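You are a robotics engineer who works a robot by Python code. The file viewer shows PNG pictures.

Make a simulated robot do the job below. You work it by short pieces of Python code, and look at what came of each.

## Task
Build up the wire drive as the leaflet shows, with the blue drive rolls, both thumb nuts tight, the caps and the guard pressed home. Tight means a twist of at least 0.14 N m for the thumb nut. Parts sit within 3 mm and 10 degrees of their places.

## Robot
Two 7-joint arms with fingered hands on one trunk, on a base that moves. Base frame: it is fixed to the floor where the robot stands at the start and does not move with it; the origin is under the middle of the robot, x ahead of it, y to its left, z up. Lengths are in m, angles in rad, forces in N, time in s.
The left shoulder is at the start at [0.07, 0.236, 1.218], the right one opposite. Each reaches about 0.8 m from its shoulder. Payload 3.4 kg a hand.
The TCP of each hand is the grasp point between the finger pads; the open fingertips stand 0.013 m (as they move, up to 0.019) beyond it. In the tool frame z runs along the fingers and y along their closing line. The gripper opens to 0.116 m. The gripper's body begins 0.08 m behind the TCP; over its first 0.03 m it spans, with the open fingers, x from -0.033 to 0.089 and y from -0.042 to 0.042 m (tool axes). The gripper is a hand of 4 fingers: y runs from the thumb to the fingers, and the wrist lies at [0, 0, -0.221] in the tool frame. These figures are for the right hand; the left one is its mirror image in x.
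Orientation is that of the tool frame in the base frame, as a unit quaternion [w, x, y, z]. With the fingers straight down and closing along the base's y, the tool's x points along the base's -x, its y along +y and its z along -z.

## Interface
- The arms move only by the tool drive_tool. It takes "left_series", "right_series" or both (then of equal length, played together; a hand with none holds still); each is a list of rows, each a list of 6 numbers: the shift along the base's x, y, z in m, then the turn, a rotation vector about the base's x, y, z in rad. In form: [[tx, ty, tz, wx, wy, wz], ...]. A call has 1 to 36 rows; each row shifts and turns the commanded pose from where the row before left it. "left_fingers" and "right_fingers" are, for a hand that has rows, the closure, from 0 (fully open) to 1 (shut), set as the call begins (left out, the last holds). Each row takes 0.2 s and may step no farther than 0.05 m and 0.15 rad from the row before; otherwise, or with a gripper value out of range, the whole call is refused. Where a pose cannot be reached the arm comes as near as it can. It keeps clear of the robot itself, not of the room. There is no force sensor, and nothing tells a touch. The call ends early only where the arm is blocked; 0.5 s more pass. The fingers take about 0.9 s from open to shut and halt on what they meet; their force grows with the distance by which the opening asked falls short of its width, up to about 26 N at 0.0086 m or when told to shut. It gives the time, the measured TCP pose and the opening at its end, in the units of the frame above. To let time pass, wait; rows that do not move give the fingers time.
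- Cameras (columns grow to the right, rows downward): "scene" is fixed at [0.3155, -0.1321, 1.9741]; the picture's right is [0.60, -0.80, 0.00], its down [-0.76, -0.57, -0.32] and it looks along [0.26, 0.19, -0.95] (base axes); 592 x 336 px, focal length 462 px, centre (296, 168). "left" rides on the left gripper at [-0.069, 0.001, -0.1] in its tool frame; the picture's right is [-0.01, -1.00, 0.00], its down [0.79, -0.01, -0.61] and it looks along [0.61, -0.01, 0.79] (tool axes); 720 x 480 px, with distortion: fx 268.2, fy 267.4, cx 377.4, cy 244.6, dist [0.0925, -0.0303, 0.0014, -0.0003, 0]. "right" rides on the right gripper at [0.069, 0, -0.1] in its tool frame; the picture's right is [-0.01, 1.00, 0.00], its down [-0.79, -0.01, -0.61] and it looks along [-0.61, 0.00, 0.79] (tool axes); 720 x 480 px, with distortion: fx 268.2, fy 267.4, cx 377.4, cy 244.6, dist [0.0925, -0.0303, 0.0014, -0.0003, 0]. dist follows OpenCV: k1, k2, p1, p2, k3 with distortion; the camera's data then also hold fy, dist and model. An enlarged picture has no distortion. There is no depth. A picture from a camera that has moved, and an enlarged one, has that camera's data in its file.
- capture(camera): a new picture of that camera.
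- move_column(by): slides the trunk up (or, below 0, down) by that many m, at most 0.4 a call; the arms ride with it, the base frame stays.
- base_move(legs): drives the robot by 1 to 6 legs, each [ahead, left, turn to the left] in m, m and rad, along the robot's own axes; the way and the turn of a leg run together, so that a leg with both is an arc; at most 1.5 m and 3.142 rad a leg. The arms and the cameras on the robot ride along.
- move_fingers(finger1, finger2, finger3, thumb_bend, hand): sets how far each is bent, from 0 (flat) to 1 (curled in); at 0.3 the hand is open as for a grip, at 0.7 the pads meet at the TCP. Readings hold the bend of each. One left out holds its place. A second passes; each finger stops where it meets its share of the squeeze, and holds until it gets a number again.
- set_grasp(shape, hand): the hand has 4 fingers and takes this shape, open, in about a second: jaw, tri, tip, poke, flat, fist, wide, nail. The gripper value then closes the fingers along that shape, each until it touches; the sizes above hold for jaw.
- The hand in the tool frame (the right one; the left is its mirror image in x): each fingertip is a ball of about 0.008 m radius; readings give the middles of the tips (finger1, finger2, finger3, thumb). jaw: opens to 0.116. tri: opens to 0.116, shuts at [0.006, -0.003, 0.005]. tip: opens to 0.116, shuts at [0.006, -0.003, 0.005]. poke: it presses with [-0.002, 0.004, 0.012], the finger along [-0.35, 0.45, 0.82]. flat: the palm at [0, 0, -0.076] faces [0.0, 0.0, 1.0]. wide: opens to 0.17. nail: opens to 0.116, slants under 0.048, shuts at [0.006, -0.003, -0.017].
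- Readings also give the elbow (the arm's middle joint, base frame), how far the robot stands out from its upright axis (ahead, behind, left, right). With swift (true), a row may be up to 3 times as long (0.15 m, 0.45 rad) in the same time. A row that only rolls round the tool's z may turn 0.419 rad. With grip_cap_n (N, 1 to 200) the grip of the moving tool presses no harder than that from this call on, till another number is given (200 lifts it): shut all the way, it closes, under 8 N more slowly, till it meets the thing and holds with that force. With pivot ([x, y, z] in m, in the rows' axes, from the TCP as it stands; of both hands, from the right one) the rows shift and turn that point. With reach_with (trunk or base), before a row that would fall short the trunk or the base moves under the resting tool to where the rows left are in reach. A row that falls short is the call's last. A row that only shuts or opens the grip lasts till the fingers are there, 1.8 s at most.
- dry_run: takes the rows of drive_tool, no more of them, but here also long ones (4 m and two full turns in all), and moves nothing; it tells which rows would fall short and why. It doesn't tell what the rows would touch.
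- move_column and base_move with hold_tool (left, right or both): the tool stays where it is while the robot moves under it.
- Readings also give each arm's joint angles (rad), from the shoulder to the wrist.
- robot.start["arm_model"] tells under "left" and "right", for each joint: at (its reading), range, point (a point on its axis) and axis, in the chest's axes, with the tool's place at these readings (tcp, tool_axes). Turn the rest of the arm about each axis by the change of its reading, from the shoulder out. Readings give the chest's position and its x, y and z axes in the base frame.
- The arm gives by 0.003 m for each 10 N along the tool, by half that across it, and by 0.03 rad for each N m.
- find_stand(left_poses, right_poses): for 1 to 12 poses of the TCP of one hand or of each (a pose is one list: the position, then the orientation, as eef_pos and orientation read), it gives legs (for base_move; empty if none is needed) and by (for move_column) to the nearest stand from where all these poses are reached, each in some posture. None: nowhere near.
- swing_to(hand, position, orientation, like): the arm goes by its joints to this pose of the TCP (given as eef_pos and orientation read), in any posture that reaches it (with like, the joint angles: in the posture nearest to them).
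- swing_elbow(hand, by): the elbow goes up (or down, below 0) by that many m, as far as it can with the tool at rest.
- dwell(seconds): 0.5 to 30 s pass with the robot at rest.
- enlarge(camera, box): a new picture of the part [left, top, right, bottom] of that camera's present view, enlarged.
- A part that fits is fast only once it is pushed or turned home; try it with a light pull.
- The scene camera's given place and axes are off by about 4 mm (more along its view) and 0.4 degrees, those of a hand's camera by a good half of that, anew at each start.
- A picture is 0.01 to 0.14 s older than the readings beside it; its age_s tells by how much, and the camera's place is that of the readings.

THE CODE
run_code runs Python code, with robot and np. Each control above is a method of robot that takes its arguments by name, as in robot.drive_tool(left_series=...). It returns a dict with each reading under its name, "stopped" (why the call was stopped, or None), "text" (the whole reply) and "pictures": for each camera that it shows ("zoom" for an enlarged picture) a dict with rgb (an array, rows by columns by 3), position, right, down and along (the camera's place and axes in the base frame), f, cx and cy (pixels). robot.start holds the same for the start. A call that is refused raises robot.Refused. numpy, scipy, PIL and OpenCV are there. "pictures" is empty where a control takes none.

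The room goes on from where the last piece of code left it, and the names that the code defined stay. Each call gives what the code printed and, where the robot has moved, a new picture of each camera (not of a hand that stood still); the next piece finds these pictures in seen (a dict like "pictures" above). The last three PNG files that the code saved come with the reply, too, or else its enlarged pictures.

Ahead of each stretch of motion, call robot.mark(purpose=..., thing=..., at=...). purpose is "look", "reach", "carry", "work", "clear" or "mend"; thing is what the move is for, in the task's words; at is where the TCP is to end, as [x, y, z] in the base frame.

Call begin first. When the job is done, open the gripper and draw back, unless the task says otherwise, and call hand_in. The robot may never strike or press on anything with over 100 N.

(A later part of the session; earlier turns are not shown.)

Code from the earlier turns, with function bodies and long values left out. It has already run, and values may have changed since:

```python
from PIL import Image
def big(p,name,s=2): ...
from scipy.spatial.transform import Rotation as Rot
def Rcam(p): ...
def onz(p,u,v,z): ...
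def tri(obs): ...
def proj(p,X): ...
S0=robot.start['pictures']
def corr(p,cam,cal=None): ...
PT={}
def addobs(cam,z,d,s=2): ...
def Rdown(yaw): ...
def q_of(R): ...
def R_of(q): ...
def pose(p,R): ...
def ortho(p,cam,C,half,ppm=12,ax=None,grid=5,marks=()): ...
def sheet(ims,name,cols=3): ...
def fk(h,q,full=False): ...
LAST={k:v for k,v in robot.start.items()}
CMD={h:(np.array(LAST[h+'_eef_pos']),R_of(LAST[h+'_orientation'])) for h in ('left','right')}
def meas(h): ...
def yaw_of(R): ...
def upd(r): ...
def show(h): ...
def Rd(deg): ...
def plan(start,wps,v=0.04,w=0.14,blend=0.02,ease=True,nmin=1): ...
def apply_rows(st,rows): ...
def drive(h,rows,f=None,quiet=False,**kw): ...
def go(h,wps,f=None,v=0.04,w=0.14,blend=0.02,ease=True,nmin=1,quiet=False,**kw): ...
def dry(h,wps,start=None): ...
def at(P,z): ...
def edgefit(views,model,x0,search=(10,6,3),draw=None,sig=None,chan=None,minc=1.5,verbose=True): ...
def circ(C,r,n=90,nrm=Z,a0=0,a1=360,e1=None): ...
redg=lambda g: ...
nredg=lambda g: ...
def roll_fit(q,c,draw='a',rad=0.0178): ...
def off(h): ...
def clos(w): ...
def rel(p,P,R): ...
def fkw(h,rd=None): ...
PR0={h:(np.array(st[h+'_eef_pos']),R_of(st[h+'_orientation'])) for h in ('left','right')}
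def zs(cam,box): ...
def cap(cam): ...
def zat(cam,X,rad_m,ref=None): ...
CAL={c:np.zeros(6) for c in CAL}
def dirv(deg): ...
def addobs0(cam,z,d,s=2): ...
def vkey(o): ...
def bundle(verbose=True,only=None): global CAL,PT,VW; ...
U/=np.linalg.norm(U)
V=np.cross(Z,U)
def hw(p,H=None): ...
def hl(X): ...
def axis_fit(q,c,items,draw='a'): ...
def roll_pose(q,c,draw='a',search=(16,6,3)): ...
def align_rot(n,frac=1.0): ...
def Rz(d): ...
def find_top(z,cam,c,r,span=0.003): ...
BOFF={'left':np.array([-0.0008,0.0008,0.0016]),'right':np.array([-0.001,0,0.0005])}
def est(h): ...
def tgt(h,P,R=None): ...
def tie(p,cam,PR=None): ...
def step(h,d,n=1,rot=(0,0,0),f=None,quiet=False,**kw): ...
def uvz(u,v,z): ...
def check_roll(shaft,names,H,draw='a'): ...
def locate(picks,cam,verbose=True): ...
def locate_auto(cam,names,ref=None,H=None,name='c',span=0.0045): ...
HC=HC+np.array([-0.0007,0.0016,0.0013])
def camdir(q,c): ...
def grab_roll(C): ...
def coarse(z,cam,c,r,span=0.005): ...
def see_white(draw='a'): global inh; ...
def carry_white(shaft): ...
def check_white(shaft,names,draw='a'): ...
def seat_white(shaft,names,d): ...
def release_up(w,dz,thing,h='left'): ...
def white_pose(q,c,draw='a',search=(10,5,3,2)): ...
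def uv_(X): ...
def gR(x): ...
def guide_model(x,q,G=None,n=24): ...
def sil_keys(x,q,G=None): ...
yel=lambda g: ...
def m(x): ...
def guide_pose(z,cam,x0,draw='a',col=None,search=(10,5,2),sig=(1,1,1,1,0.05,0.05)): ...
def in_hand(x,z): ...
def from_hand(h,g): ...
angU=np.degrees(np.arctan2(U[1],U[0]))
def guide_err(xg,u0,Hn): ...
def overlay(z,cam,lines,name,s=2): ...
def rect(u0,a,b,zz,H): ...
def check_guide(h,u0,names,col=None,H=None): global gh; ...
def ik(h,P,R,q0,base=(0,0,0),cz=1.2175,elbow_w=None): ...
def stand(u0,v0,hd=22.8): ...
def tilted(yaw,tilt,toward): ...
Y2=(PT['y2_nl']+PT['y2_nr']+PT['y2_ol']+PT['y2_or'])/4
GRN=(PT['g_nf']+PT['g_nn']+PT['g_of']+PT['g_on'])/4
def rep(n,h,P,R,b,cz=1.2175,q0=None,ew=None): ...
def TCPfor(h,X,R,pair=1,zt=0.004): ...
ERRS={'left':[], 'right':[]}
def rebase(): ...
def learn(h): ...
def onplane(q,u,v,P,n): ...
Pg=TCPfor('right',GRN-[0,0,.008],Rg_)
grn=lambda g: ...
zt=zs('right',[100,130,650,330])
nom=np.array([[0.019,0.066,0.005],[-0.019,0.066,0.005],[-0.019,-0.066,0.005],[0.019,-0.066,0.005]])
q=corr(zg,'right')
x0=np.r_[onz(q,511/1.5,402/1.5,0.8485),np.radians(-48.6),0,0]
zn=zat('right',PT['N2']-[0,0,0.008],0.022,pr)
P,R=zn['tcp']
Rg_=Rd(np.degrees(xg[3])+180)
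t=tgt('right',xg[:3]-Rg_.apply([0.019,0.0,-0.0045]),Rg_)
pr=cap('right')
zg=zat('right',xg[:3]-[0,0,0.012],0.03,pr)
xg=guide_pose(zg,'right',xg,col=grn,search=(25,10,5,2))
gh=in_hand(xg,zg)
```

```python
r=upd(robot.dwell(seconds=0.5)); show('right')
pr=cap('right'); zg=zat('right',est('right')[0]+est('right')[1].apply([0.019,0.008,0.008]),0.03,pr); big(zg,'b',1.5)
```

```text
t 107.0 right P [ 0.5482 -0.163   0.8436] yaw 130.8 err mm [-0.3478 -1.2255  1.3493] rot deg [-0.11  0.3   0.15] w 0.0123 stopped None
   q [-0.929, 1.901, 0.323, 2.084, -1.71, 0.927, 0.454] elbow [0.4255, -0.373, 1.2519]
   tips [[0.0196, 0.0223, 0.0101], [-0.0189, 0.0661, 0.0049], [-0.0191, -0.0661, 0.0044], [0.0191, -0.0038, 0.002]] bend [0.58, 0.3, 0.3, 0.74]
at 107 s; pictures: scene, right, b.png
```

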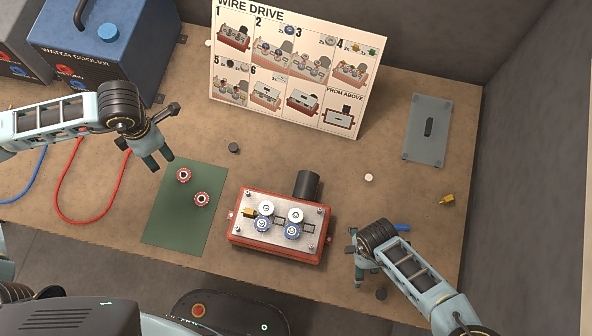

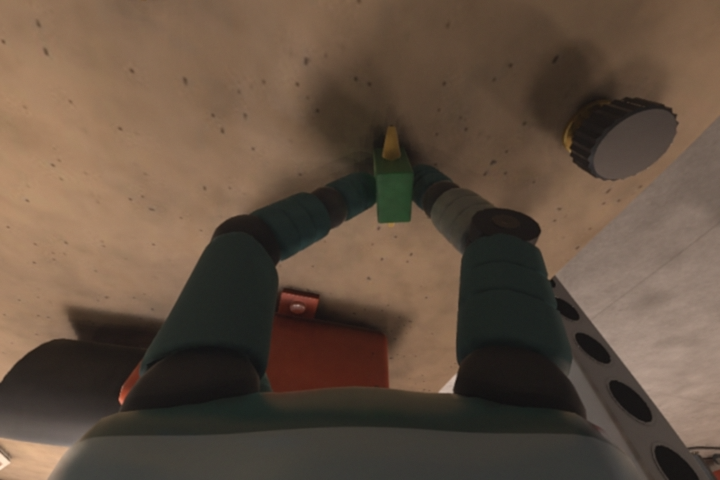

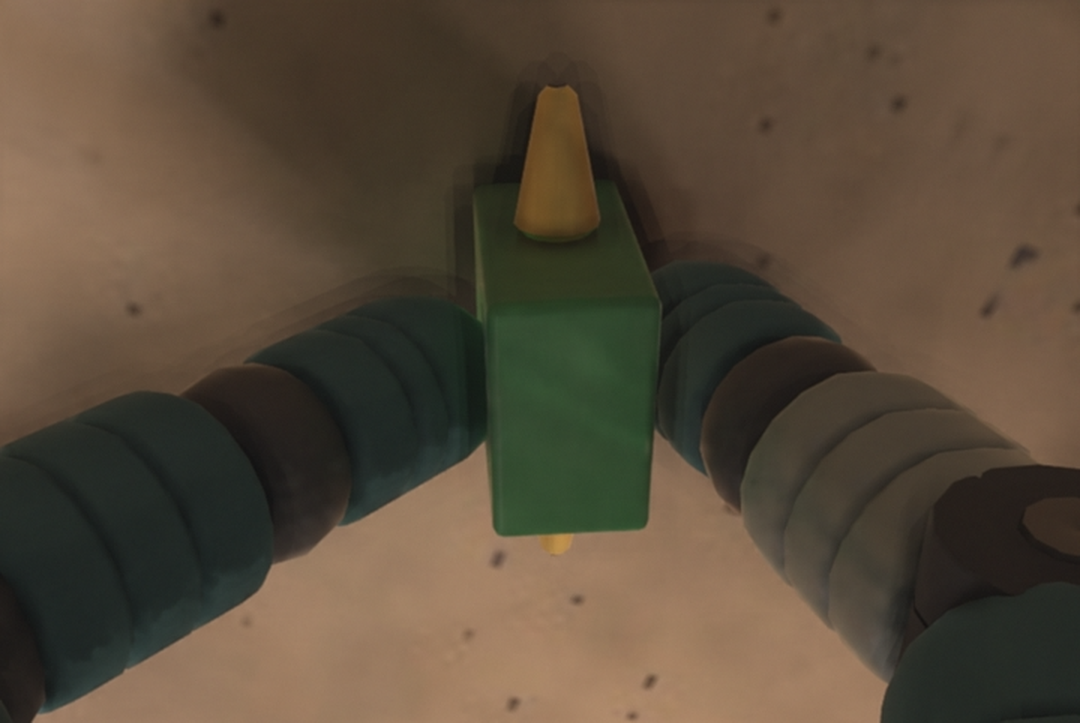

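```python
robot.mark(purpose='mend',thing='green wire guide',at=[0.542,-0.169,0.843])
r=upd(robot.move_fingers(finger1=0.55,thumb_bend=0.55,hand='right')); show('right')
pr=cap('right'); c=est('right')[0]+est('right')[1].apply([0.019,0.009,-0.004]); zg=zat('right',c-[0,0,0.012],0.03,pr)
xg=guide_pose(zg,'right',np.r_[c,np.radians(-48),0,0],col=grn,search=(25,10,5,2),sig=(1,1,1,1,1e-4,1e-4)); gh=in_hand(xg,zg); print(gh[0]*1000)
```

```text
t 108.5 right P [ 0.5483 -0.163   0.8435] yaw 130.8 err mm [-0.2478 -1.2255  1.2493] rot deg [-0.01  0.26  0.15] w 0.0484 stopped None
   q [-0.929, 1.901, 0.323, 2.084, -1.71, 0.927, 0.454] elbow [0.4255, -0.373, 1.2519]
   tips [[0.0183, 0.0343, 0.0067], [-0.0189, 0.0661, 0.0049], [-0.0191, -0.0661, 0.0044], [0.0194, -0.03, 0.0048]] bend [0.52, 0.3, 0.3, 0.55]
edgefit n 131 inl 129 med 0.16
guide top [ 0.5543 -0.1811  0.8463] yaw,pitch,roll [-48.92  -0.    -0.  ]
[18.2036  7.5449 -3.8682]
at 108 s; pictures: scene, right, a.png
```

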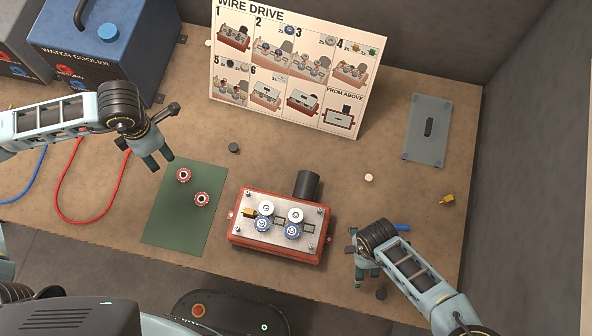

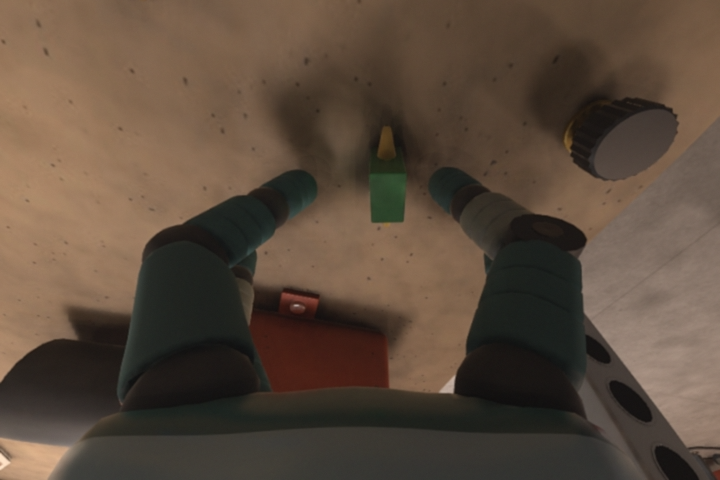

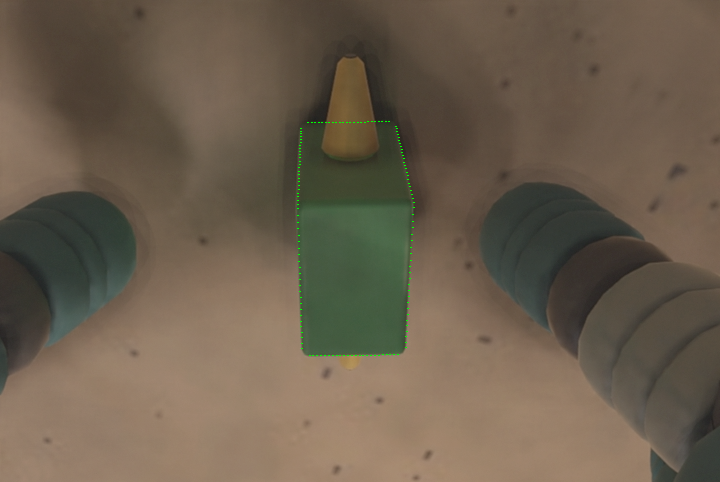

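```python
R=CMD['right'][1]
step('right',R.apply([-0.0008,0.0075,0.0006]),2)
r=upd(robot.move_fingers(finger1=0.63,thumb_bend=0.63,hand='right')); show('right')
```

```text
t 109.5 right P [ 0.541  -0.1671  0.8423] yaw 130.8 err mm [-1.3375 -1.045   0.6493] rot deg [-0.11  0.3   0.15] w 0.0444 stopped None
   q [-0.897, 1.862, 0.293, 2.112, -1.744, 0.944, 0.459] elbow [0.4196, -0.3809, 1.2486]
   tips [[0.0184, 0.0299, 0.0056], [-0.0189, 0.0661, 0.0049], [-0.0191, -0.0661, 0.0044], [0.0194, -0.03, 0.0048]] bend [0.55, 0.3, 0.3, 0.55]
t 110.4 right P [ 0.541  -0.167   0.8424] yaw 130.8 err mm [-1.3375 -0.945   0.7493] rot deg [-0.11  0.3   0.15] w 0.0222 stopped None
   q [-0.897, 1.864, 0.293, 2.112, -1.744, 0.944, 0.459] elbow [0.4196, -0.3809, 1.2486]
   tips [[0.019, 0.0191, 0.0049], [-0.0189, 0.0661, 0.0049], [-0.0191, -0.0661, 0.0044], [0.0194, -0.0174, 0.0053]] bend [0.62, 0.3, 0.3, 0.63]
at 110 s; pictures: scene, right
```

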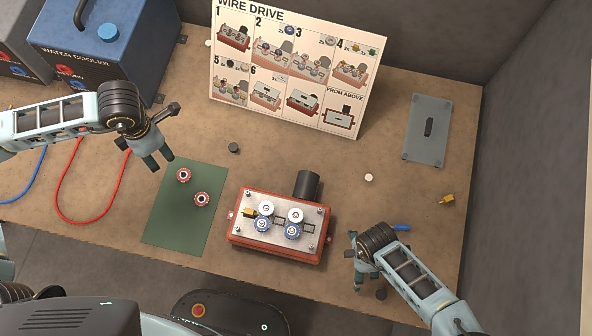

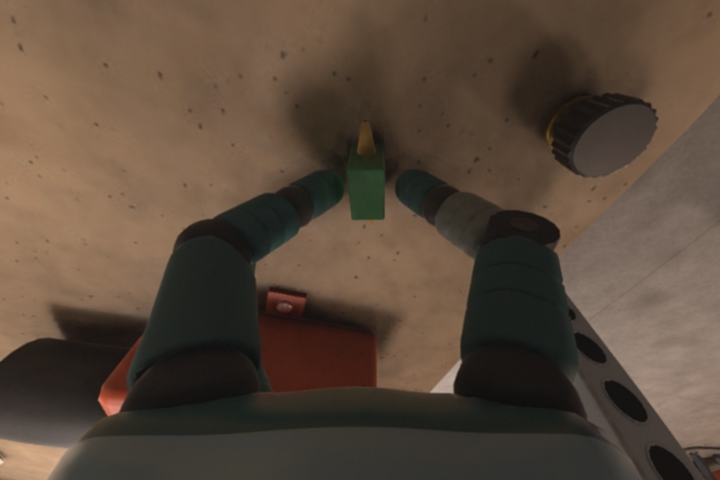

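```python
r=upd(robot.move_fingers(finger1=0.73,thumb_bend=0.73,hand='right')); show('right')
pr=cap('right'); c=est('right')[0]+est('right')[1].apply([0.019,0.0,-0.0045]); zg=zat('right',c-[0,0,0.012],0.03,pr)
xg=guide_pose(zg,'right',np.r_[c,np.radians(-49),0,0],col=grn,search=(25,10,5,2),sig=(1,1,1,1,0.02,0.05)); gh=in_hand(xg,zg); print(gh[0]*1000)
```

```text
t 111.5 right P [ 0.541  -0.167   0.8427] yaw 130.8 err mm [-1.3375 -0.945   1.0493] rot deg [-0.11  0.3   0.15] w 0.0103 stopped None
   q [-0.897, 1.864, 0.293, 2.112, -1.744, 0.946, 0.459] elbow [0.4196, -0.3809, 1.2486]
   tips [[0.019, 0.0174, 0.0043], [-0.0189, 0.0661, 0.0049], [-0.0191, -0.0661, 0.0044], [0.0185, -0.0083, 0.0046]] bend [0.64, 0.3, 0.3, 0.7]
edgefit n 53 inl 47 med 0.33
guide top [ 0.5497 -0.1758  0.833 ] yaw,pitch,roll [-45.43   3.26  -4.52]
[11.9941  0.0142  8.9026]
at 112 s; pictures: scene, right, a.png
```

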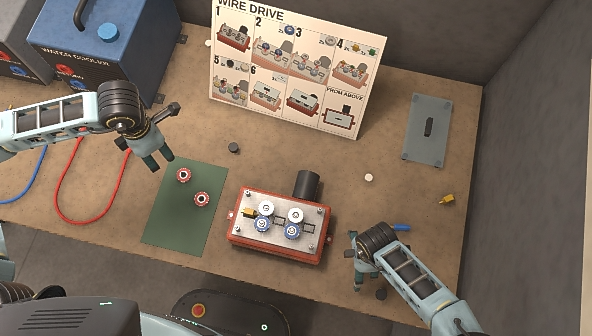

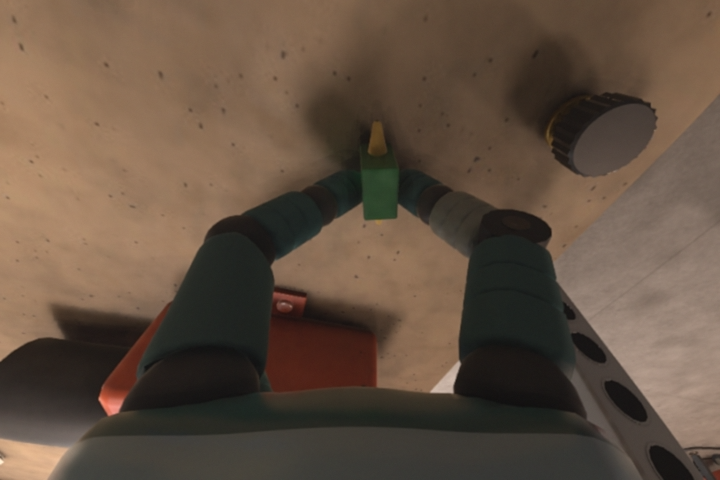

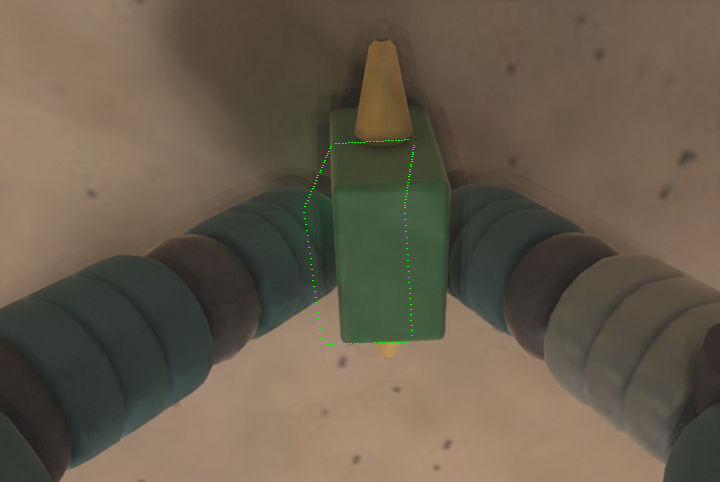

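```python
def pinch_mid(h,pair=1):
    t=np.array(LAST[h+'_fingertips']); i=(0,3) if pair==1 else (1,2); return (t[i[0]]+t[i[1]])/2
c=est('right')[0]+est('right')[1].apply([0.019,pinch_mid('right')[1],-0.0045])
xg=guide_pose(zg,'right',np.r_[c,np.radians(-47),0,0],col=grn,search=(14,8,4,2),sig=(1,1,1,1,0.02,0.05)); gh=in_hand(xg,zg); print(gh[0]*1000)
assert abs(gh[0][2]+0.0045)<0.003
HR=(HC+np.array([0.0003,-0.0015,-0.0015]),np.arctan2(U[1],U[0]))
Rn=Rz(angU-np.degrees(xg[3]))*CMD['right'][1]
top=hw((0,0,2.0),HR)
robot.mark(purpose='carry',thing='green wire guide',at=[float(v) for v in hw((-19,0,-15))])
t=tgt('right',top-Rn.apply(gh[0]),Rn); P0,R0=CMD['right']
rows=plan(CMD['right'],[(P0+[0,0,0.012],R0)],v=0.012,ease=False)
rows+=plan(apply_rows(CMD['right'],rows),[(at(P0,0.99),R0),(at(t[0],0.99),Rn),(t[0]+[0,0,0.018],Rn)],blend=0.025)
rows+=plan(apply_rows(CMD['right'],rows),[t],v=0.007,ease=False)
drive('right',rows); learn('right')
xg,Hn,e,ya,zg=check_guide('right',0,['PR','DR'],col=grn,H=HR)
overlay(zg,'right',[rect(0,14.4,10.4,-33.5,Hn),rect(0,11.4,7.4,-34.8,Hn)],'b')
```

```text
edgefit n 131 inl 129 med 0.12
guide top [ 0.5518 -0.1852  0.8468] yaw,pitch,roll [-48.26  -0.01   2.89]
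[20.4497  4.5704 -4.8967]
t 115.7 right P [0.4833 0.062  0.9271] yaw 111.9 err mm [-1.5044 -1.4174 -1.1113] rot deg [0.29 0.22 0.11] w 0.01 stopped None
   q [-1.148, 2.562, 0.918, 2.077, -1.436, 1.049, 1.367] elbow [0.4991, -0.2072, 1.2984]
   tips [[0.019, 0.0174, 0.0043], [-0.0189, 0.0661, 0.0049], [-0.0191, -0.0661, 0.0044], [0.0185, -0.0083, 0.0046]] bend [0.64, 0.3, 0.3, 0.7]
edgefit n 132 inl 131 med 0.2
guide top [0.4876 0.0414 0.933 ] yaw,pitch,roll [-67.6    0.26   3.74]
in hand [20.9771  4.6587 -4.9656]
locate: dC [ 1.72 -1.01 -1.09] dang -0.02 tilt [-0.  0.] res [0.01 0.01]
bottom minus frame top (u,v,z mm) [0.4161 0.0759 4.7987] yaw err -0.4
at 116 s; pictures: scene, right, a.png, c.png, b.png
```

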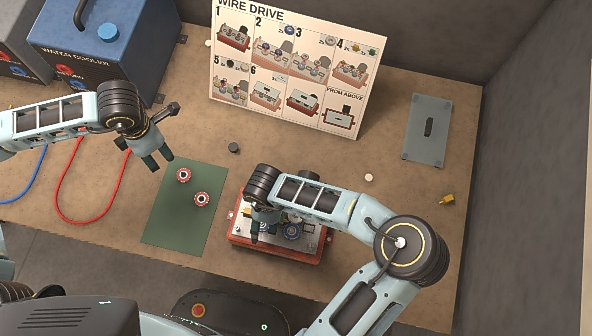

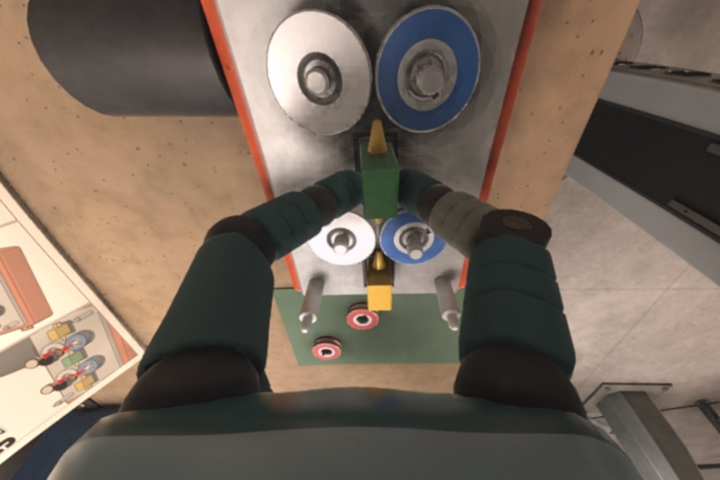

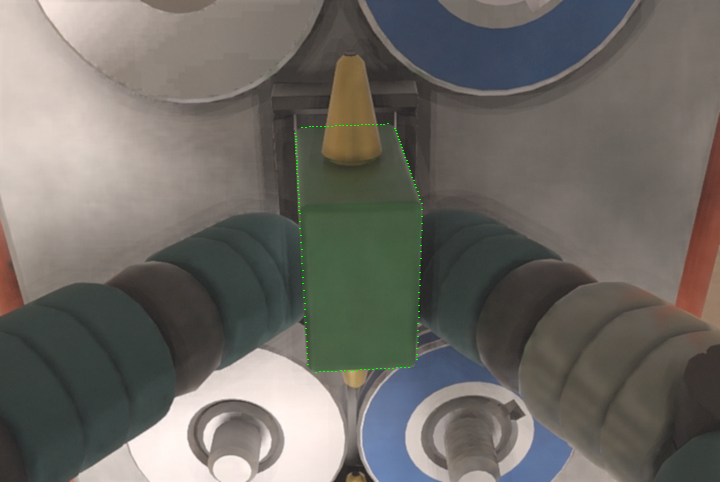

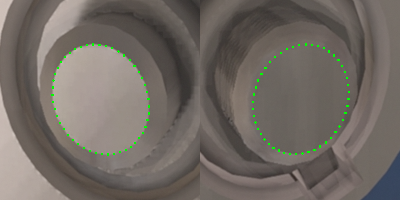

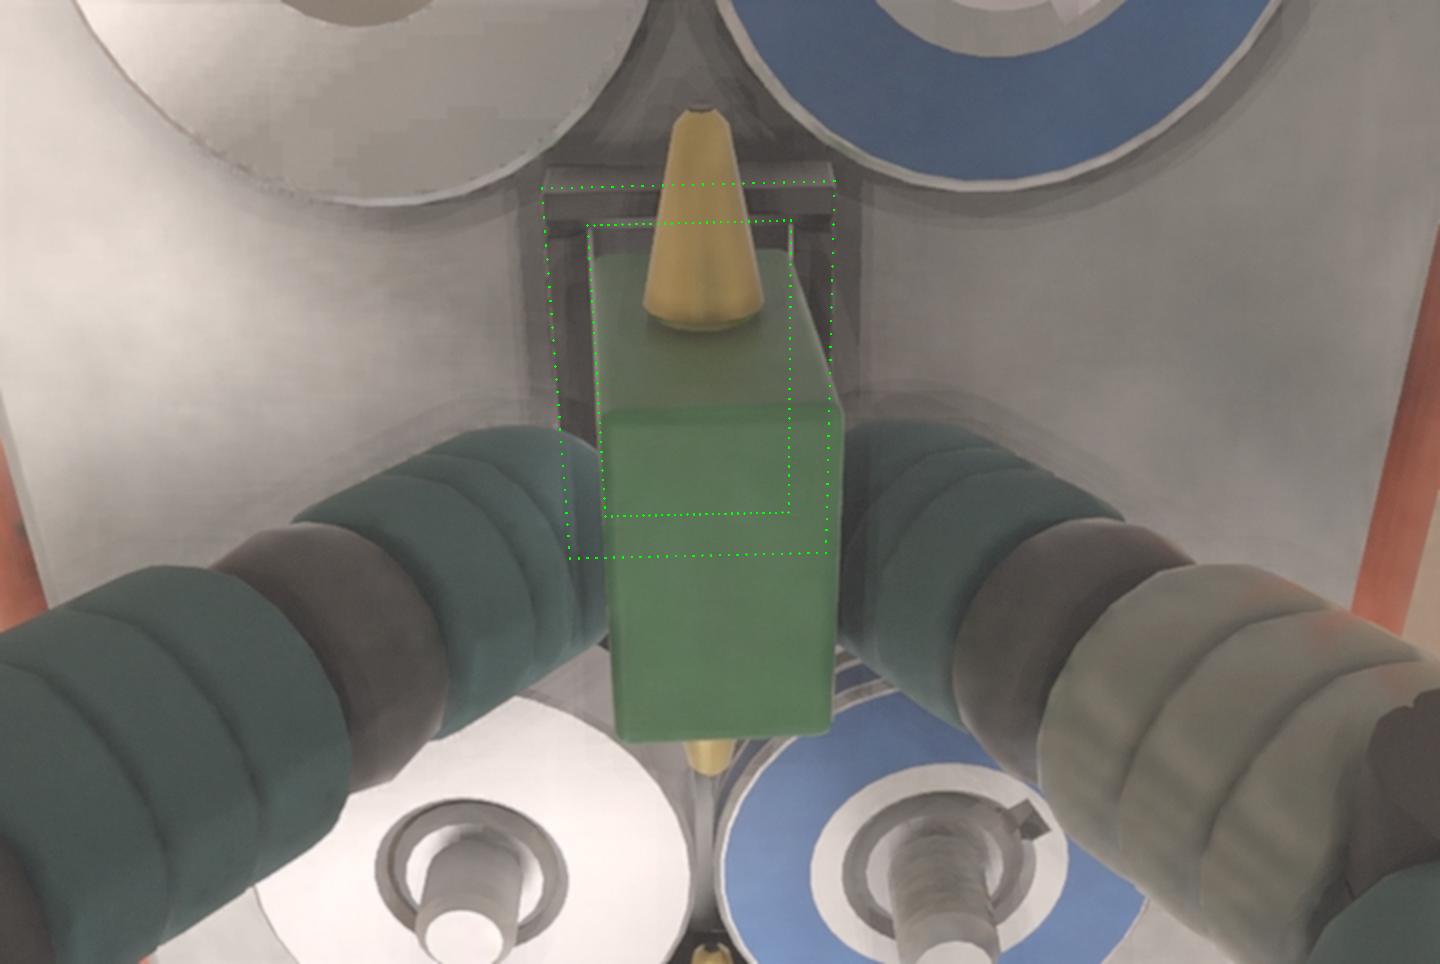

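```python
def rot_about(h,dR,C,shift=(0,0,0)):
    P,R=est(h); Pn=np.array(C)+dR.apply(P-np.array(C))+np.array(shift); return tgt(h,Pn,dR*R)
b=xg[:3]+gR(xg).apply([0,0,-0.03])
dR=Rz(0.4)*Rot.from_rotvec(-U*xg[5]*0.95)
t=rot_about('right',dR,b,uvz(-0.35,-0.05,-2.0))
rows=plan(CMD['right'],[t],w=0.04,ease=False)+[[0,0,-0.002,0,0,0]]*3
drive('right',rows)
xg,Hn,e,ya,zg=check_guide('right',0,['PR','DR','PL','BL','FL'],col=grn,H=HR)
if e[2]<-1.8:
    step('right',uvz(0,0,-7.3-e[2]),2)
    xg,Hn,e,ya,zg=check_guide('right',0,['PR','DR','PL','BL','FL'],col=grn,H=HR)
```

```text
t 117.3 right P [0.483  0.0604 0.9277] yaw 111.9 err mm [-2.9019 -3.8932  7.7266] rot deg [ 1.05 -1.52 -0.3 ] w 0.01 stopped None
   q [-1.157, 2.555, 0.922, 2.058, -1.401, 1.059, 1.33] elbow [0.5014, -0.2087, 1.2965]
   tips [[0.019, 0.0174, 0.0043], [-0.0189, 0.0661, 0.0049], [-0.0191, -0.0661, 0.0044], [0.0185, -0.0083, 0.0046]] bend [0.64, 0.3, 0.3, 0.7]
edgefit n 130 inl 126 med 0.22
guide top [0.4888 0.0425 0.9248] yaw,pitch,roll [-67.68   0.04   1.46]
in hand [20.8254  4.6587 -4.8493]
dropped PR
dropped BL
locate: dC [ 2.68 -0.43 -5.61] dang 0.01 tilt [-0.0005  0.0009] res [0.14 0.28 0.16]
bottom minus frame top (u,v,z mm) [ 0.162  -0.6262  1.1014] yaw err -0.51
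at 117 s; pictures: scene, a.png, c.png
```

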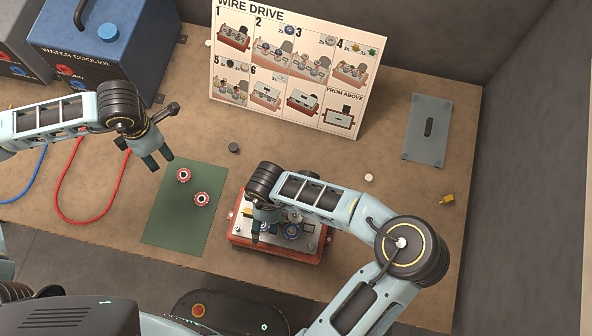

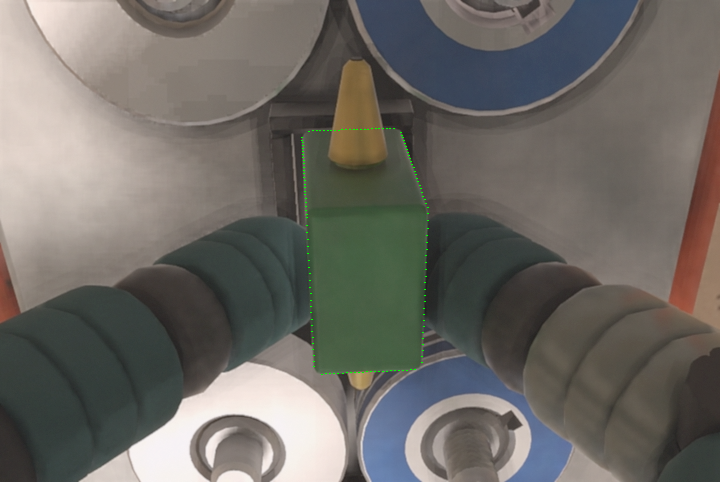

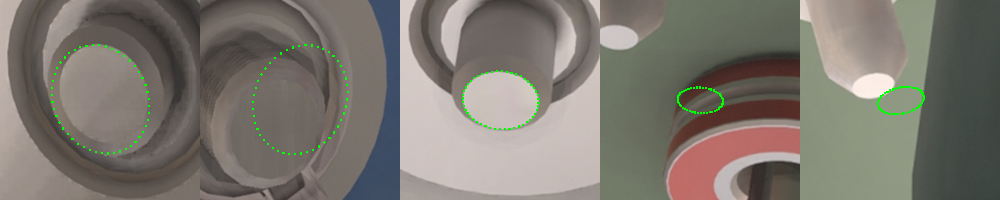

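```python
print(LAST['text'][:600])
for rows in ([[0,0,0,0,0,0]],[[0,0,-0.012,0,0,0]],[[0,0,0.03,0,0,0]]):
    print(robot.dry_run(right_series=rows)['text'])
P,R=meas('right'); print(P+R.apply(LAST['right_fingertips']))
```

```text
time: 117.3
left_eef_pos: [0.4254, 0.3253, 1.0407]
left_orientation: [0.001, 0.144, 0.99, 0.002]
left_width: 0.0283
left_shape: tri
left_bend: [0.6, 0.61, 0.61, 0.6]
left_fingertips: [[-0.0184, 0.0216, 0.0043], [0.0192, 0.0215, 0.0031], [0.0192, -0.0222, 0.0037], [-0.0194, -0.0216, 0.0041]]
left_joint angles: [1.59, 0.792, -1.442, 1.927, -1.515, 1.698, -1.127]
left_elbow: [0.1828, 0.503, 1.2251]
right_eef_pos: [0.483, 0.0604, 0.9277]
right_orientation: [0.011, 0.828, -0.56, -0.011]
right_width: 0.01
right_shape: fingers
right_bend: [0.64, 0.3, 0.3, 0.7]
right_fingertips: [[0.019, 0.0174, 0.004
every row is in reach
right fingertips at the last pose, as now bent (base frame): [[0.475, 0.036, 0.925], [0.415, 0.053, 0.927], [0.538, 0.103, 0.923], [0.498, 0.046, 0.924]]
right hand would fall short: row 1 (row 1: joint 1, 2 at its end (1 is at the shoulder); short by 0.006 m and 0.0 rad; another posture of the arm reaches the last pose; with reach_with the robot looks for a place from which the rows are in reach)
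right fingertips at the last pose, as now bent (base frame): [[0.475, 0.036, 0.913], [0.415, 0.053, 0.915], [0.538, 0.103, 0.911], [0.498, 0.046, 0.912]]
every row is in reach
right fingertips at the last pose, as now bent (base frame): [[0.475, 0.036, 0.955], [0.415, 0.053, 0.957], [0.538, 0.103, 0.953], [0.498, 0.046, 0.954]]
[[0.4738 0.0363 0.9238]
 [0.4145 0.0533 0.9249]
 [0.5371 0.1027 0.9214]
 [0.4974 0.0463 0.9227]]
at 117 s; pictures: scene
```

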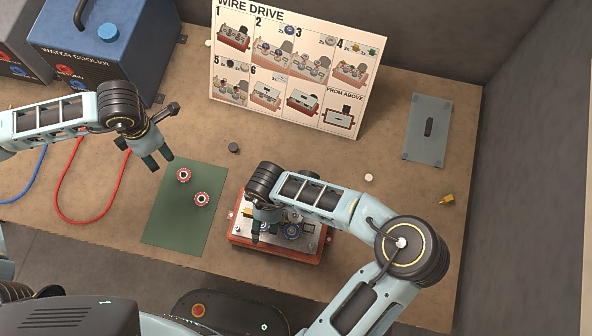

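```python
print([l for l in LAST['text'].split('\n') if ':' not in l or 'short' in l or 'row' in l])
def resync(h):
    """take the commanded pose from the reading"""
    P,R=meas(h); CMD[h]=(P,R); BOFF[h]=np.zeros(3); ERRS[h]=[np.zeros(3)]
def drive(h,rows,f=None,quiet=False,**kw):
    for i in range(0,len(rows),36):
        a={h+'_series':rows[i:i+36]}
        if f is not None: a[h+'_fingers']=float(f)
        r=upd(robot.drive_tool(**a,**kw)); CMD[h]=apply_rows(CMD[h],rows[i:i+36])
        odd=[l for l in r['text'].split('\n') if 'short' in l or 'block' in l or 'stopp' in l]
        if r['stopped'] or odd:
            print('!!',r['stopped'],odd); show(h); resync(h); raise RuntimeError('move cut short')
    if not quiet: show(h)
    return r
robot.mark(purpose='mend',thing='green wire guide',at=[0.483,0.06,0.928])
r=upd(robot.move_column(by=-0.04,hold_tool='right')); rebase(); show('right'); print(LAST['chest position'],LAST['left_eef_pos'])
xg,Hn,e,ya,zg=check_guide('right',0,['PR','DR','PL','BL','FL'],col=grn,H=HR)
```

```text
['right hand out of reach, approached as far as the arm can: row 3 (row 3: joint 1, 2 at its end (1 is at the shoulder); short by 0.004 m and 0.0 rad)']
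t 118.6 right P [0.4831 0.0618 0.9288] yaw 111.9 err mm [0. 0. 0.] rot deg [0. 0. 0.] w 0.01 stopped None
   q [-1.08, 2.52, 0.972, 2.082, -1.316, 1.134, 1.302] elbow [0.4916, -0.2194, 1.2758]
   tips [[0.019, 0.0174, 0.0043], [-0.0189, 0.0661, 0.0049], [-0.0191, -0.0661, 0.0044], [0.0185, -0.0083, 0.0046]] bend [0.64, 0.3, 0.3, 0.7]
[0.0843, 0.016, 1.1762] [0.427, 0.325, 1.0014]
edgefit n 131 inl 129 med 0.2
guide top [0.4868 0.0406 0.9338] yaw,pitch,roll [-67.73   0.44   1.82]
in hand [20.9785  4.6215 -5.0108]
locate: dC [1.32 0.57 0.03] dang -0.01 tilt [-0.0009  0.0008] res [0.04 0.06 0.18 0.1  0.01]
bottom minus frame top (u,v,z mm) [ 2.3045 -2.1825  4.4328] yaw err -0.54
at 119 s; pictures: scene, left, a.png, c.png
```

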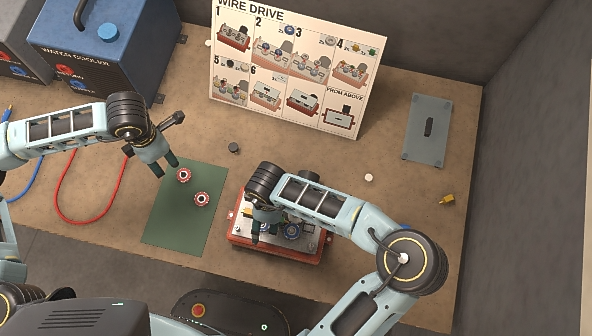

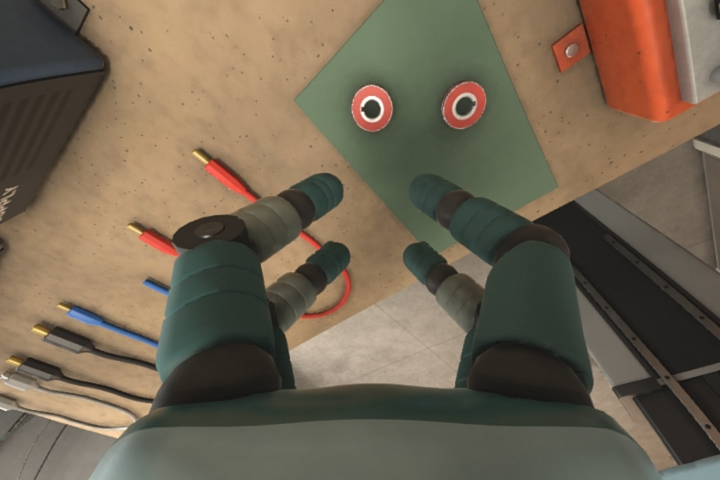

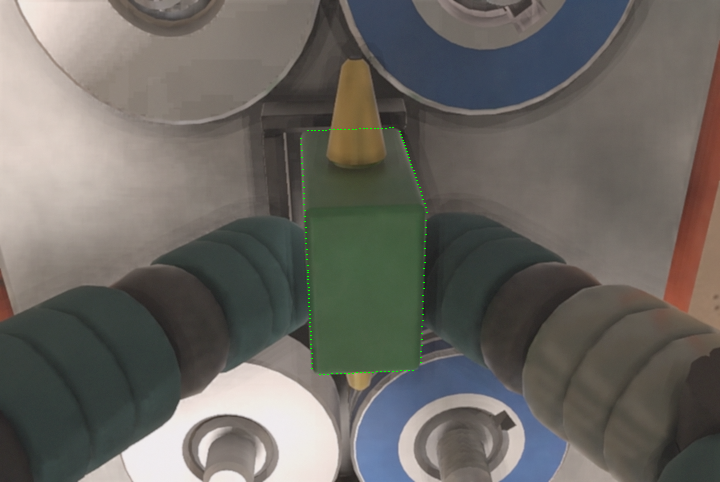

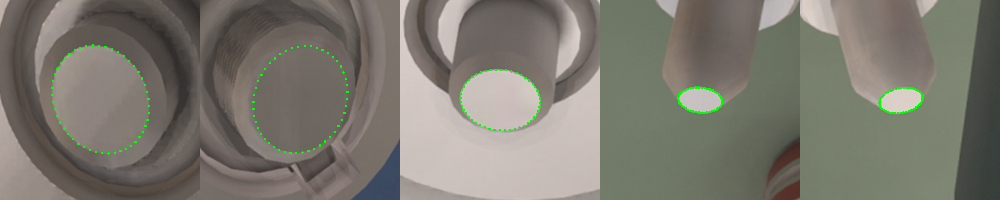

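```python
robot.mark(purpose='carry',thing='green wire guide',at=[0.484,0.063,0.916])
b=xg[:3]+gR(xg).apply([0,0,-0.03])
t=rot_about('right',Rz(-ya)*Rot.from_rotvec(-U*xg[5]),b,uvz(-e[0],-e[1],-2.0))
rows=plan(CMD['right'],[t],w=0.03,ease=False,nmin=2)
print(robot.dry_run(right_series=rows+[[0,0,-0.011,0,0,0]])['text'])
drive('right',rows); NAM=['PR','DR','PL','BL','FL']
xg,Hn,e,ya,zg=check_guide('right',0,NAM,col=grn,H=HR)
if np.hypot(e[0],e[1])<1.5:
    drive('right',[[*uvz(-e[0],-e[1],-1.0),0,0,0],[0,0,-0.002,0,0,0],[0,0,(-3.5-e[2]+3)/1000,0,0,0]],quiet=True)
    xg,Hn,e,ya,zg=check_guide('right',0,NAM,col=grn,H=HR)
    if e[2]<-1.8:
        step('right',uvz(0,0,-7.3-e[2]),2)
        xg,Hn,e,ya,zg=check_guide('right',0,NAM,col=grn,H=HR)
```

```text
every row is in reach
right fingertips at the last pose, as now bent (base frame): [[0.476, 0.04, 0.911], [0.416, 0.056, 0.914], [0.538, 0.107, 0.906], [0.499, 0.049, 0.909]]
t 119.5 right P [0.4845 0.0636 0.9254] yaw 113.0 err mm [-0.2503 -1.4411 -1.2645] rot deg [0.15 0.12 0.54] w 0.01 stopped None
   q [-1.103, 2.534, 0.981, 2.039, -1.283, 1.145, 1.25] elbow [0.495, -0.2123, 1.2682]
   tips [[0.019, 0.0174, 0.0043], [-0.0189, 0.0661, 0.0049], [-0.0191, -0.0661, 0.0044], [0.0185, -0.0083, 0.0046]] bend [0.64, 0.3, 0.3, 0.7]
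edgefit n 132 inl 131 med 0.17
guide top [0.4888 0.0441 0.9317] yaw,pitch,roll [-66.99   0.47   0.09]
in hand [20.8952  4.6394 -4.8864]
locate: dC [0.75 0.62 0.52] dang -0.08 tilt [-0.0015  0.0008] res [0.02 0.04 0.19 0.12 0.01]
bottom minus frame top (u,v,z mm) [0.1788 0.6319 1.7909] yaw err 0.27
edgefit n 131 inl 128 med 0.18
guide top [0.488  0.0442 0.9263] yaw,pitch,roll [-67.27  -1.41  -0.1 ]
in hand [20.5957  4.6335 -4.8331]
dropped FL
locate: dC [0.27 0.32 0.  ] dang -0.09 tilt [-0.0015  0.0005] res [0.02 0.04 0.2  0.12]
bottom minus frame top (u,v,z mm) [ 0.598   0.4438 -3.0476] yaw err 0.0
t 121.3 right P [0.4846 0.0636 0.9162] yaw 112.7 err mm [ 0.5014 -1.3609 -0.9213] rot deg [0.23 0.05 0.28] w 0.0099 stopped None
   q [-1.117, 2.543, 0.965, 2.037, -1.3, 1.124, 1.257] elbow [0.4975, -0.2111, 1.2672]
   tips [[0.019, 0.0174, 0.0043], [-0.0189, 0.0661, 0.0049], [-0.0191, -0.0661, 0.0044], [0.0191, -0.0086, 0.0042]] bend [0.64, 0.3, 0.3, 0.7]
edgefit n 128 inl 124 med 0.2
guide top [0.4878 0.0448 0.9224] yaw,pitch,roll [-67.31  -4.34   0.67]
in hand [20.0068  4.6904 -5.196 ]
dropped FL
locate: dC [ 0.62  0.52 -0.28] dang -0.14 tilt [-0.0016  0.0006] res [0.04 0.04 0.21 0.12]
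bottom minus frame top (u,v,z mm) [ 1.5843  0.3905 -6.5536] yaw err 0.01
at 121 s; pictures: scene, right, a.png, c.png
```

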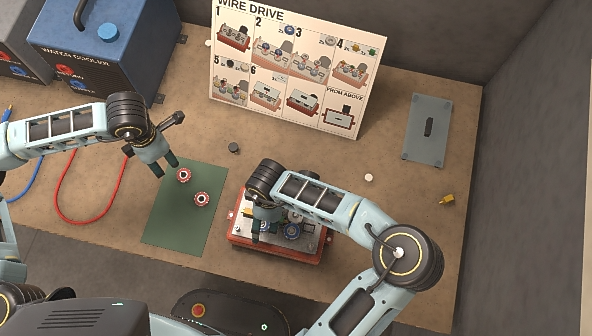

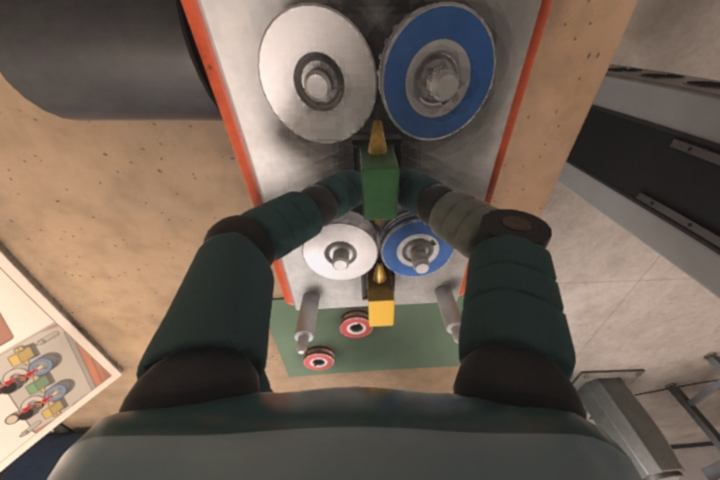

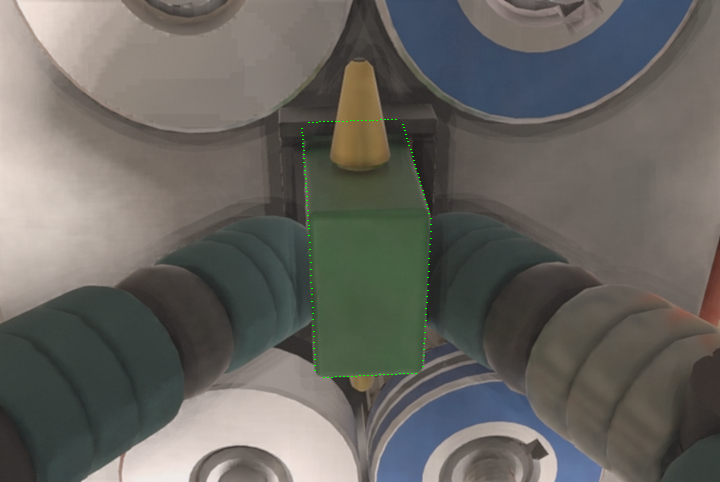

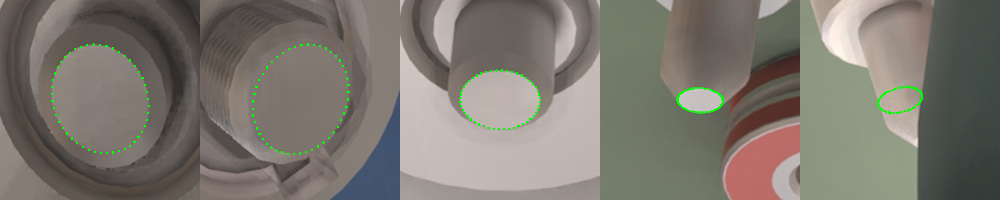

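```python
p0=tie(dict(S0['right']),'right',PR0['right']); q0_=corr(p0,'right')
I=Image.fromarray(np.clip(255*(p0['rgb']/255.)**0.55,0,255).astype(np.uint8)).crop((200,0,400,200)).resize((1000,1000),Image.BICUBIC); I.save('a.png')
zw=zs('scene',[440,20,540,120]); I=Image.fromarray(np.clip(255*(zw['rgb']/255.)**0.55,0,255).astype(np.uint8)).resize((1184,672),Image.BICUBIC); I.save('b.png')
```

```text
at 121 s; pictures: a.png, b.png
```

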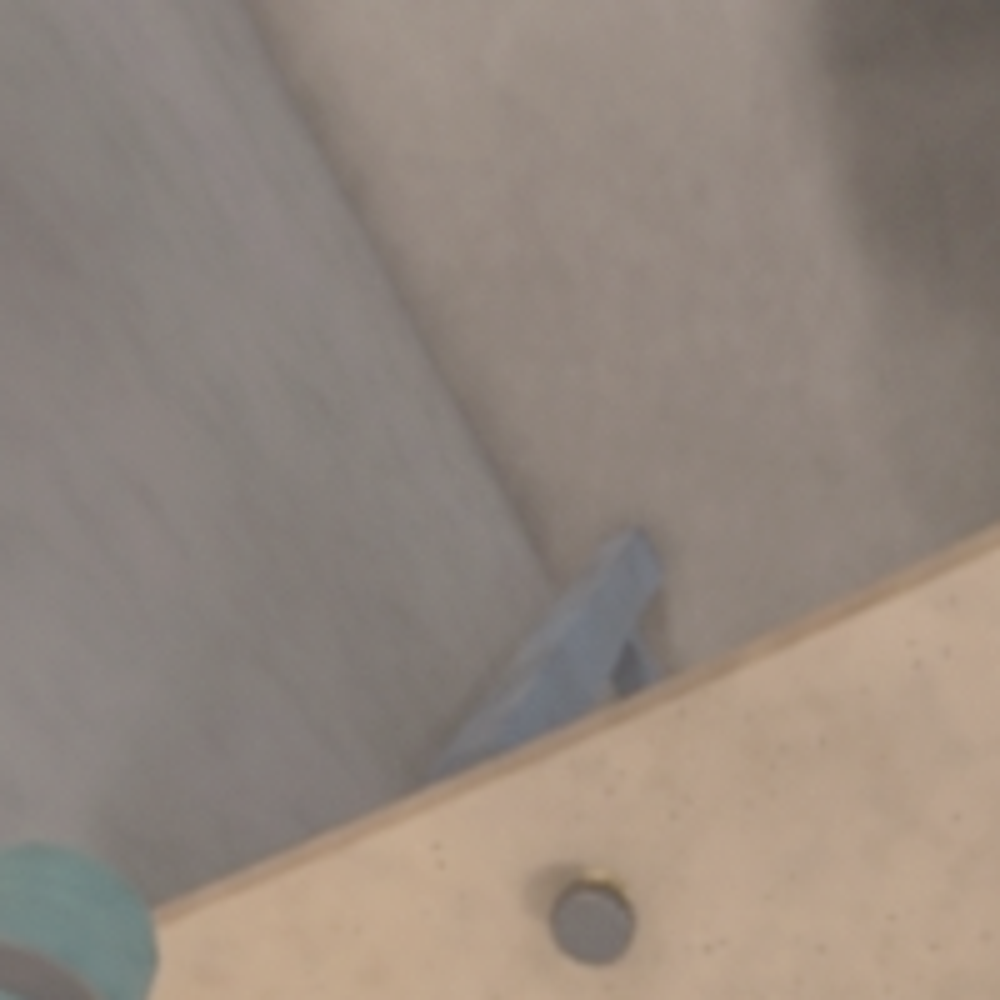

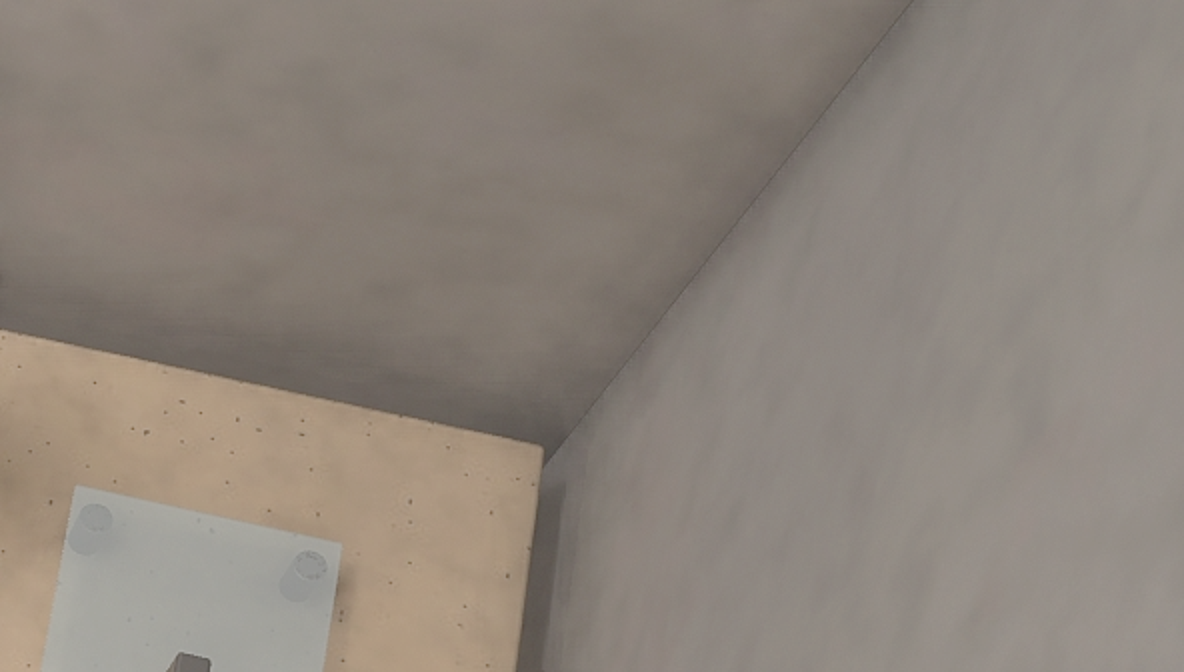

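```python
for u,v in ((245,0),(400,300),(545,565)): print(uv_(onz(q0_,200+u/5,v/5,0.0)))
qw=corr(zw,'scene')
for u,v in ((912,0),(548,458)): print(uv_(onplane(qw,u/2,v/2,1.0*V,V)))
def base_now(): return tuple(LAST['robot x, y, heading'])
def hand_pts(h,w=0.032):
    s=1 if h=='right' else -1; y=w/2+0.008; P=[]
    for x in (0.019,-0.019):
        for sy in (1,-1): P+=[(x,sy*y,0.005,0.0095),(x,sy*(y+0.02),-0.018,0.011),(x,sy*max(0.052,y+0.01),-0.04,0.014)]
    for x in (0.033,-0.033):
        for sy in (1,-1): P+=[(x,sy*0.042,-0.08,0),(x,sy*0.042,-0.12,0.005)]
    for sy in (1,-1): P+=[(s*0.089,sy*0.02,-0.08,0),(s*0.089,sy*0.02,-0.125,0),(s*0.06,sy*0.02,-0.08,0)]
    P+=[(0,0,-0.16,0.05),(0,0,-0.221,0.065)]
    return np.array(P)
def extent(h,P,R,w=0.032):
    hp=hand_pts(h,w); X=P+R.apply(hp[:,:3]); return (X@U+hp[:,3]).max(),(X@U-hp[:,3]).min(),(X@V+hp[:,3]).max(),(X[:,2]-hp[:,3]).min()
def fkb(h,q,b=None,cz=None):
    b=b or base_now(); cz=cz or LAST['chest position'][2]; Rb=Rot.from_euler('z',b[2]); p,r,pts,_=fk(h,q,True); o=np.array([b[0],b[1],0])
    return Rb.apply(p+[0.005,0,cz-0.002])+o,Rb*Rot.from_matrix(r),Rb.apply(pts+[0.003,0,cz])+o
cz=LAST['chest position'][2]; b=base_now()
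ax2=(PT['y2_ol']+PT['y2_or']-PT['y2_nl']-PT['y2_nr']); aY2=np.degrees(np.arctan2(ax2[1],ax2[0])); print('Y2 axis',aY2)
for tl in (40,45):
    RY=tilted(aY2+180,tl,aY2+180); PY=TCPfor('right',Y2-[0,0,.008],RY,-1); print(tl,'extent',np.round(extent('right',PY,RY),3))
    qY=rep('Y2','right',PY,RY,b,cz,q0=[1.3,1.2,-1.6,1.5,-2.4,1.1,0])
    RYp=tilted(112.8,tl,112.8); rep('Y2 place','right',TCPfor('right',hw((72,0,-18)),RYp,-1),RYp,b,cz,q0=qY)
RY=tilted(aY2+180,42,aY2+180); PY=TCPfor('right',Y2-[0,0,.008],RY,-1)
Pmid=PY-0.06*U-0.03*V+[0,0,0.11]
qm=rep('mid','right',Pmid,RY,b,cz,q0=qY)
qs_=rep('start','right',CMD['right'][0]+[0,0,0.08],CMD['right'][1],b,cz,q0=list(LAST['right_joint angles']))
for s in np.linspace(0,1,11):
    q=np.array(qs_)*(1-s)+np.array(qm)*s; P,R,W=fkb('right',q); print(round(s,1),uv_(P).round(3),np.round(extent('right',P,R,0.116),3),'elbow',uv_(W[3]).round(3))
```

```text
[ 0.6247 -0.0122  0.    ]
[0.6283 0.1592 0.    ]
[0.626  0.3508 0.    ]
[0.6122 1.     1.1119]
[0.6116 1.     0.8031]
Y2 axis -31.247858929478227
40 extent [0.597 0.377 0.694 0.828]
Y2         [ 1.26  1.19 -1.63  1.46 -2.41  1.09 -0.  ] err 0.0 mm 0.0 deg elbow uvz [0.499 0.28  1.135]
Y2 place   [ 1.64  0.56 -1.89  2.01 -1.71  1.99  1.45] err 0.0 mm 0.0 deg elbow uvz [0.377 0.403 1.187]
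45 extent [0.594 0.365 0.691 0.829]
Y2         [ 1.24  1.19 -1.65  1.51 -2.54  1.11  0.11] err 0.0 mm 0.0 deg elbow uvz [0.499 0.278 1.133]
Y2 place   [ 1.7   0.47 -1.98  1.96 -1.66  1.99  1.48] err 0.0 mm 0.0 deg elbow uvz [0.354 0.412 1.199]
mid        [ 1.41  1.31 -1.53  1.86 -2.38  1.45  0.02] err 0.0 mm 0.0 deg elbow uvz [0.513 0.254 1.162]
start      [-0.98  2.51  1.08  2.03 -1.12  1.3   1.22] err 0.0 mm 0.0 deg elbow uvz [0.397 0.36  1.296]
0.0 [0.128 0.471 0.997] [0.218 0.064 0.57  0.978] elbow [0.397 0.36  1.296]
0.1 [0.233 0.529 1.02 ] [0.311 0.137 0.625 0.995] elbow [0.428 0.316 1.321]
0.2 [0.338 0.553 1.048] [0.405 0.215 0.647 1.014] elbow [0.456 0.268 1.329]
0.3 [0.431 0.55  1.065] [0.489 0.289 0.642 1.026] elbow [0.481 0.224 1.321]
0.4 [0.503 0.532 1.063] [0.555 0.35  0.624 1.021] elbow [0.502 0.189 1.298]
0.5 [0.549 0.515 1.042] [0.599 0.392 0.608 1.001] elbow [0.517 0.167 1.265]
0.6 [0.569 0.509 1.01 ] [0.618 0.412 0.603 0.971] elbow [0.527 0.16  1.229]
0.7 [0.567 0.519 0.979] [0.615 0.41  0.611 0.941] elbow [0.531 0.169 1.196]
0.8 [0.549 0.543 0.956] [0.596 0.388 0.634 0.921] elbow [0.53  0.191 1.171]
0.9 [0.523 0.576 0.951] [0.576 0.353 0.665 0.919] elbow [0.524 0.221 1.159]
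1.0 [0.497 0.614 0.964] [0.56  0.312 0.696 0.938] elbow [0.513 0.254 1.162]
at 121 s; pictures: none, as the robot has not moved
```

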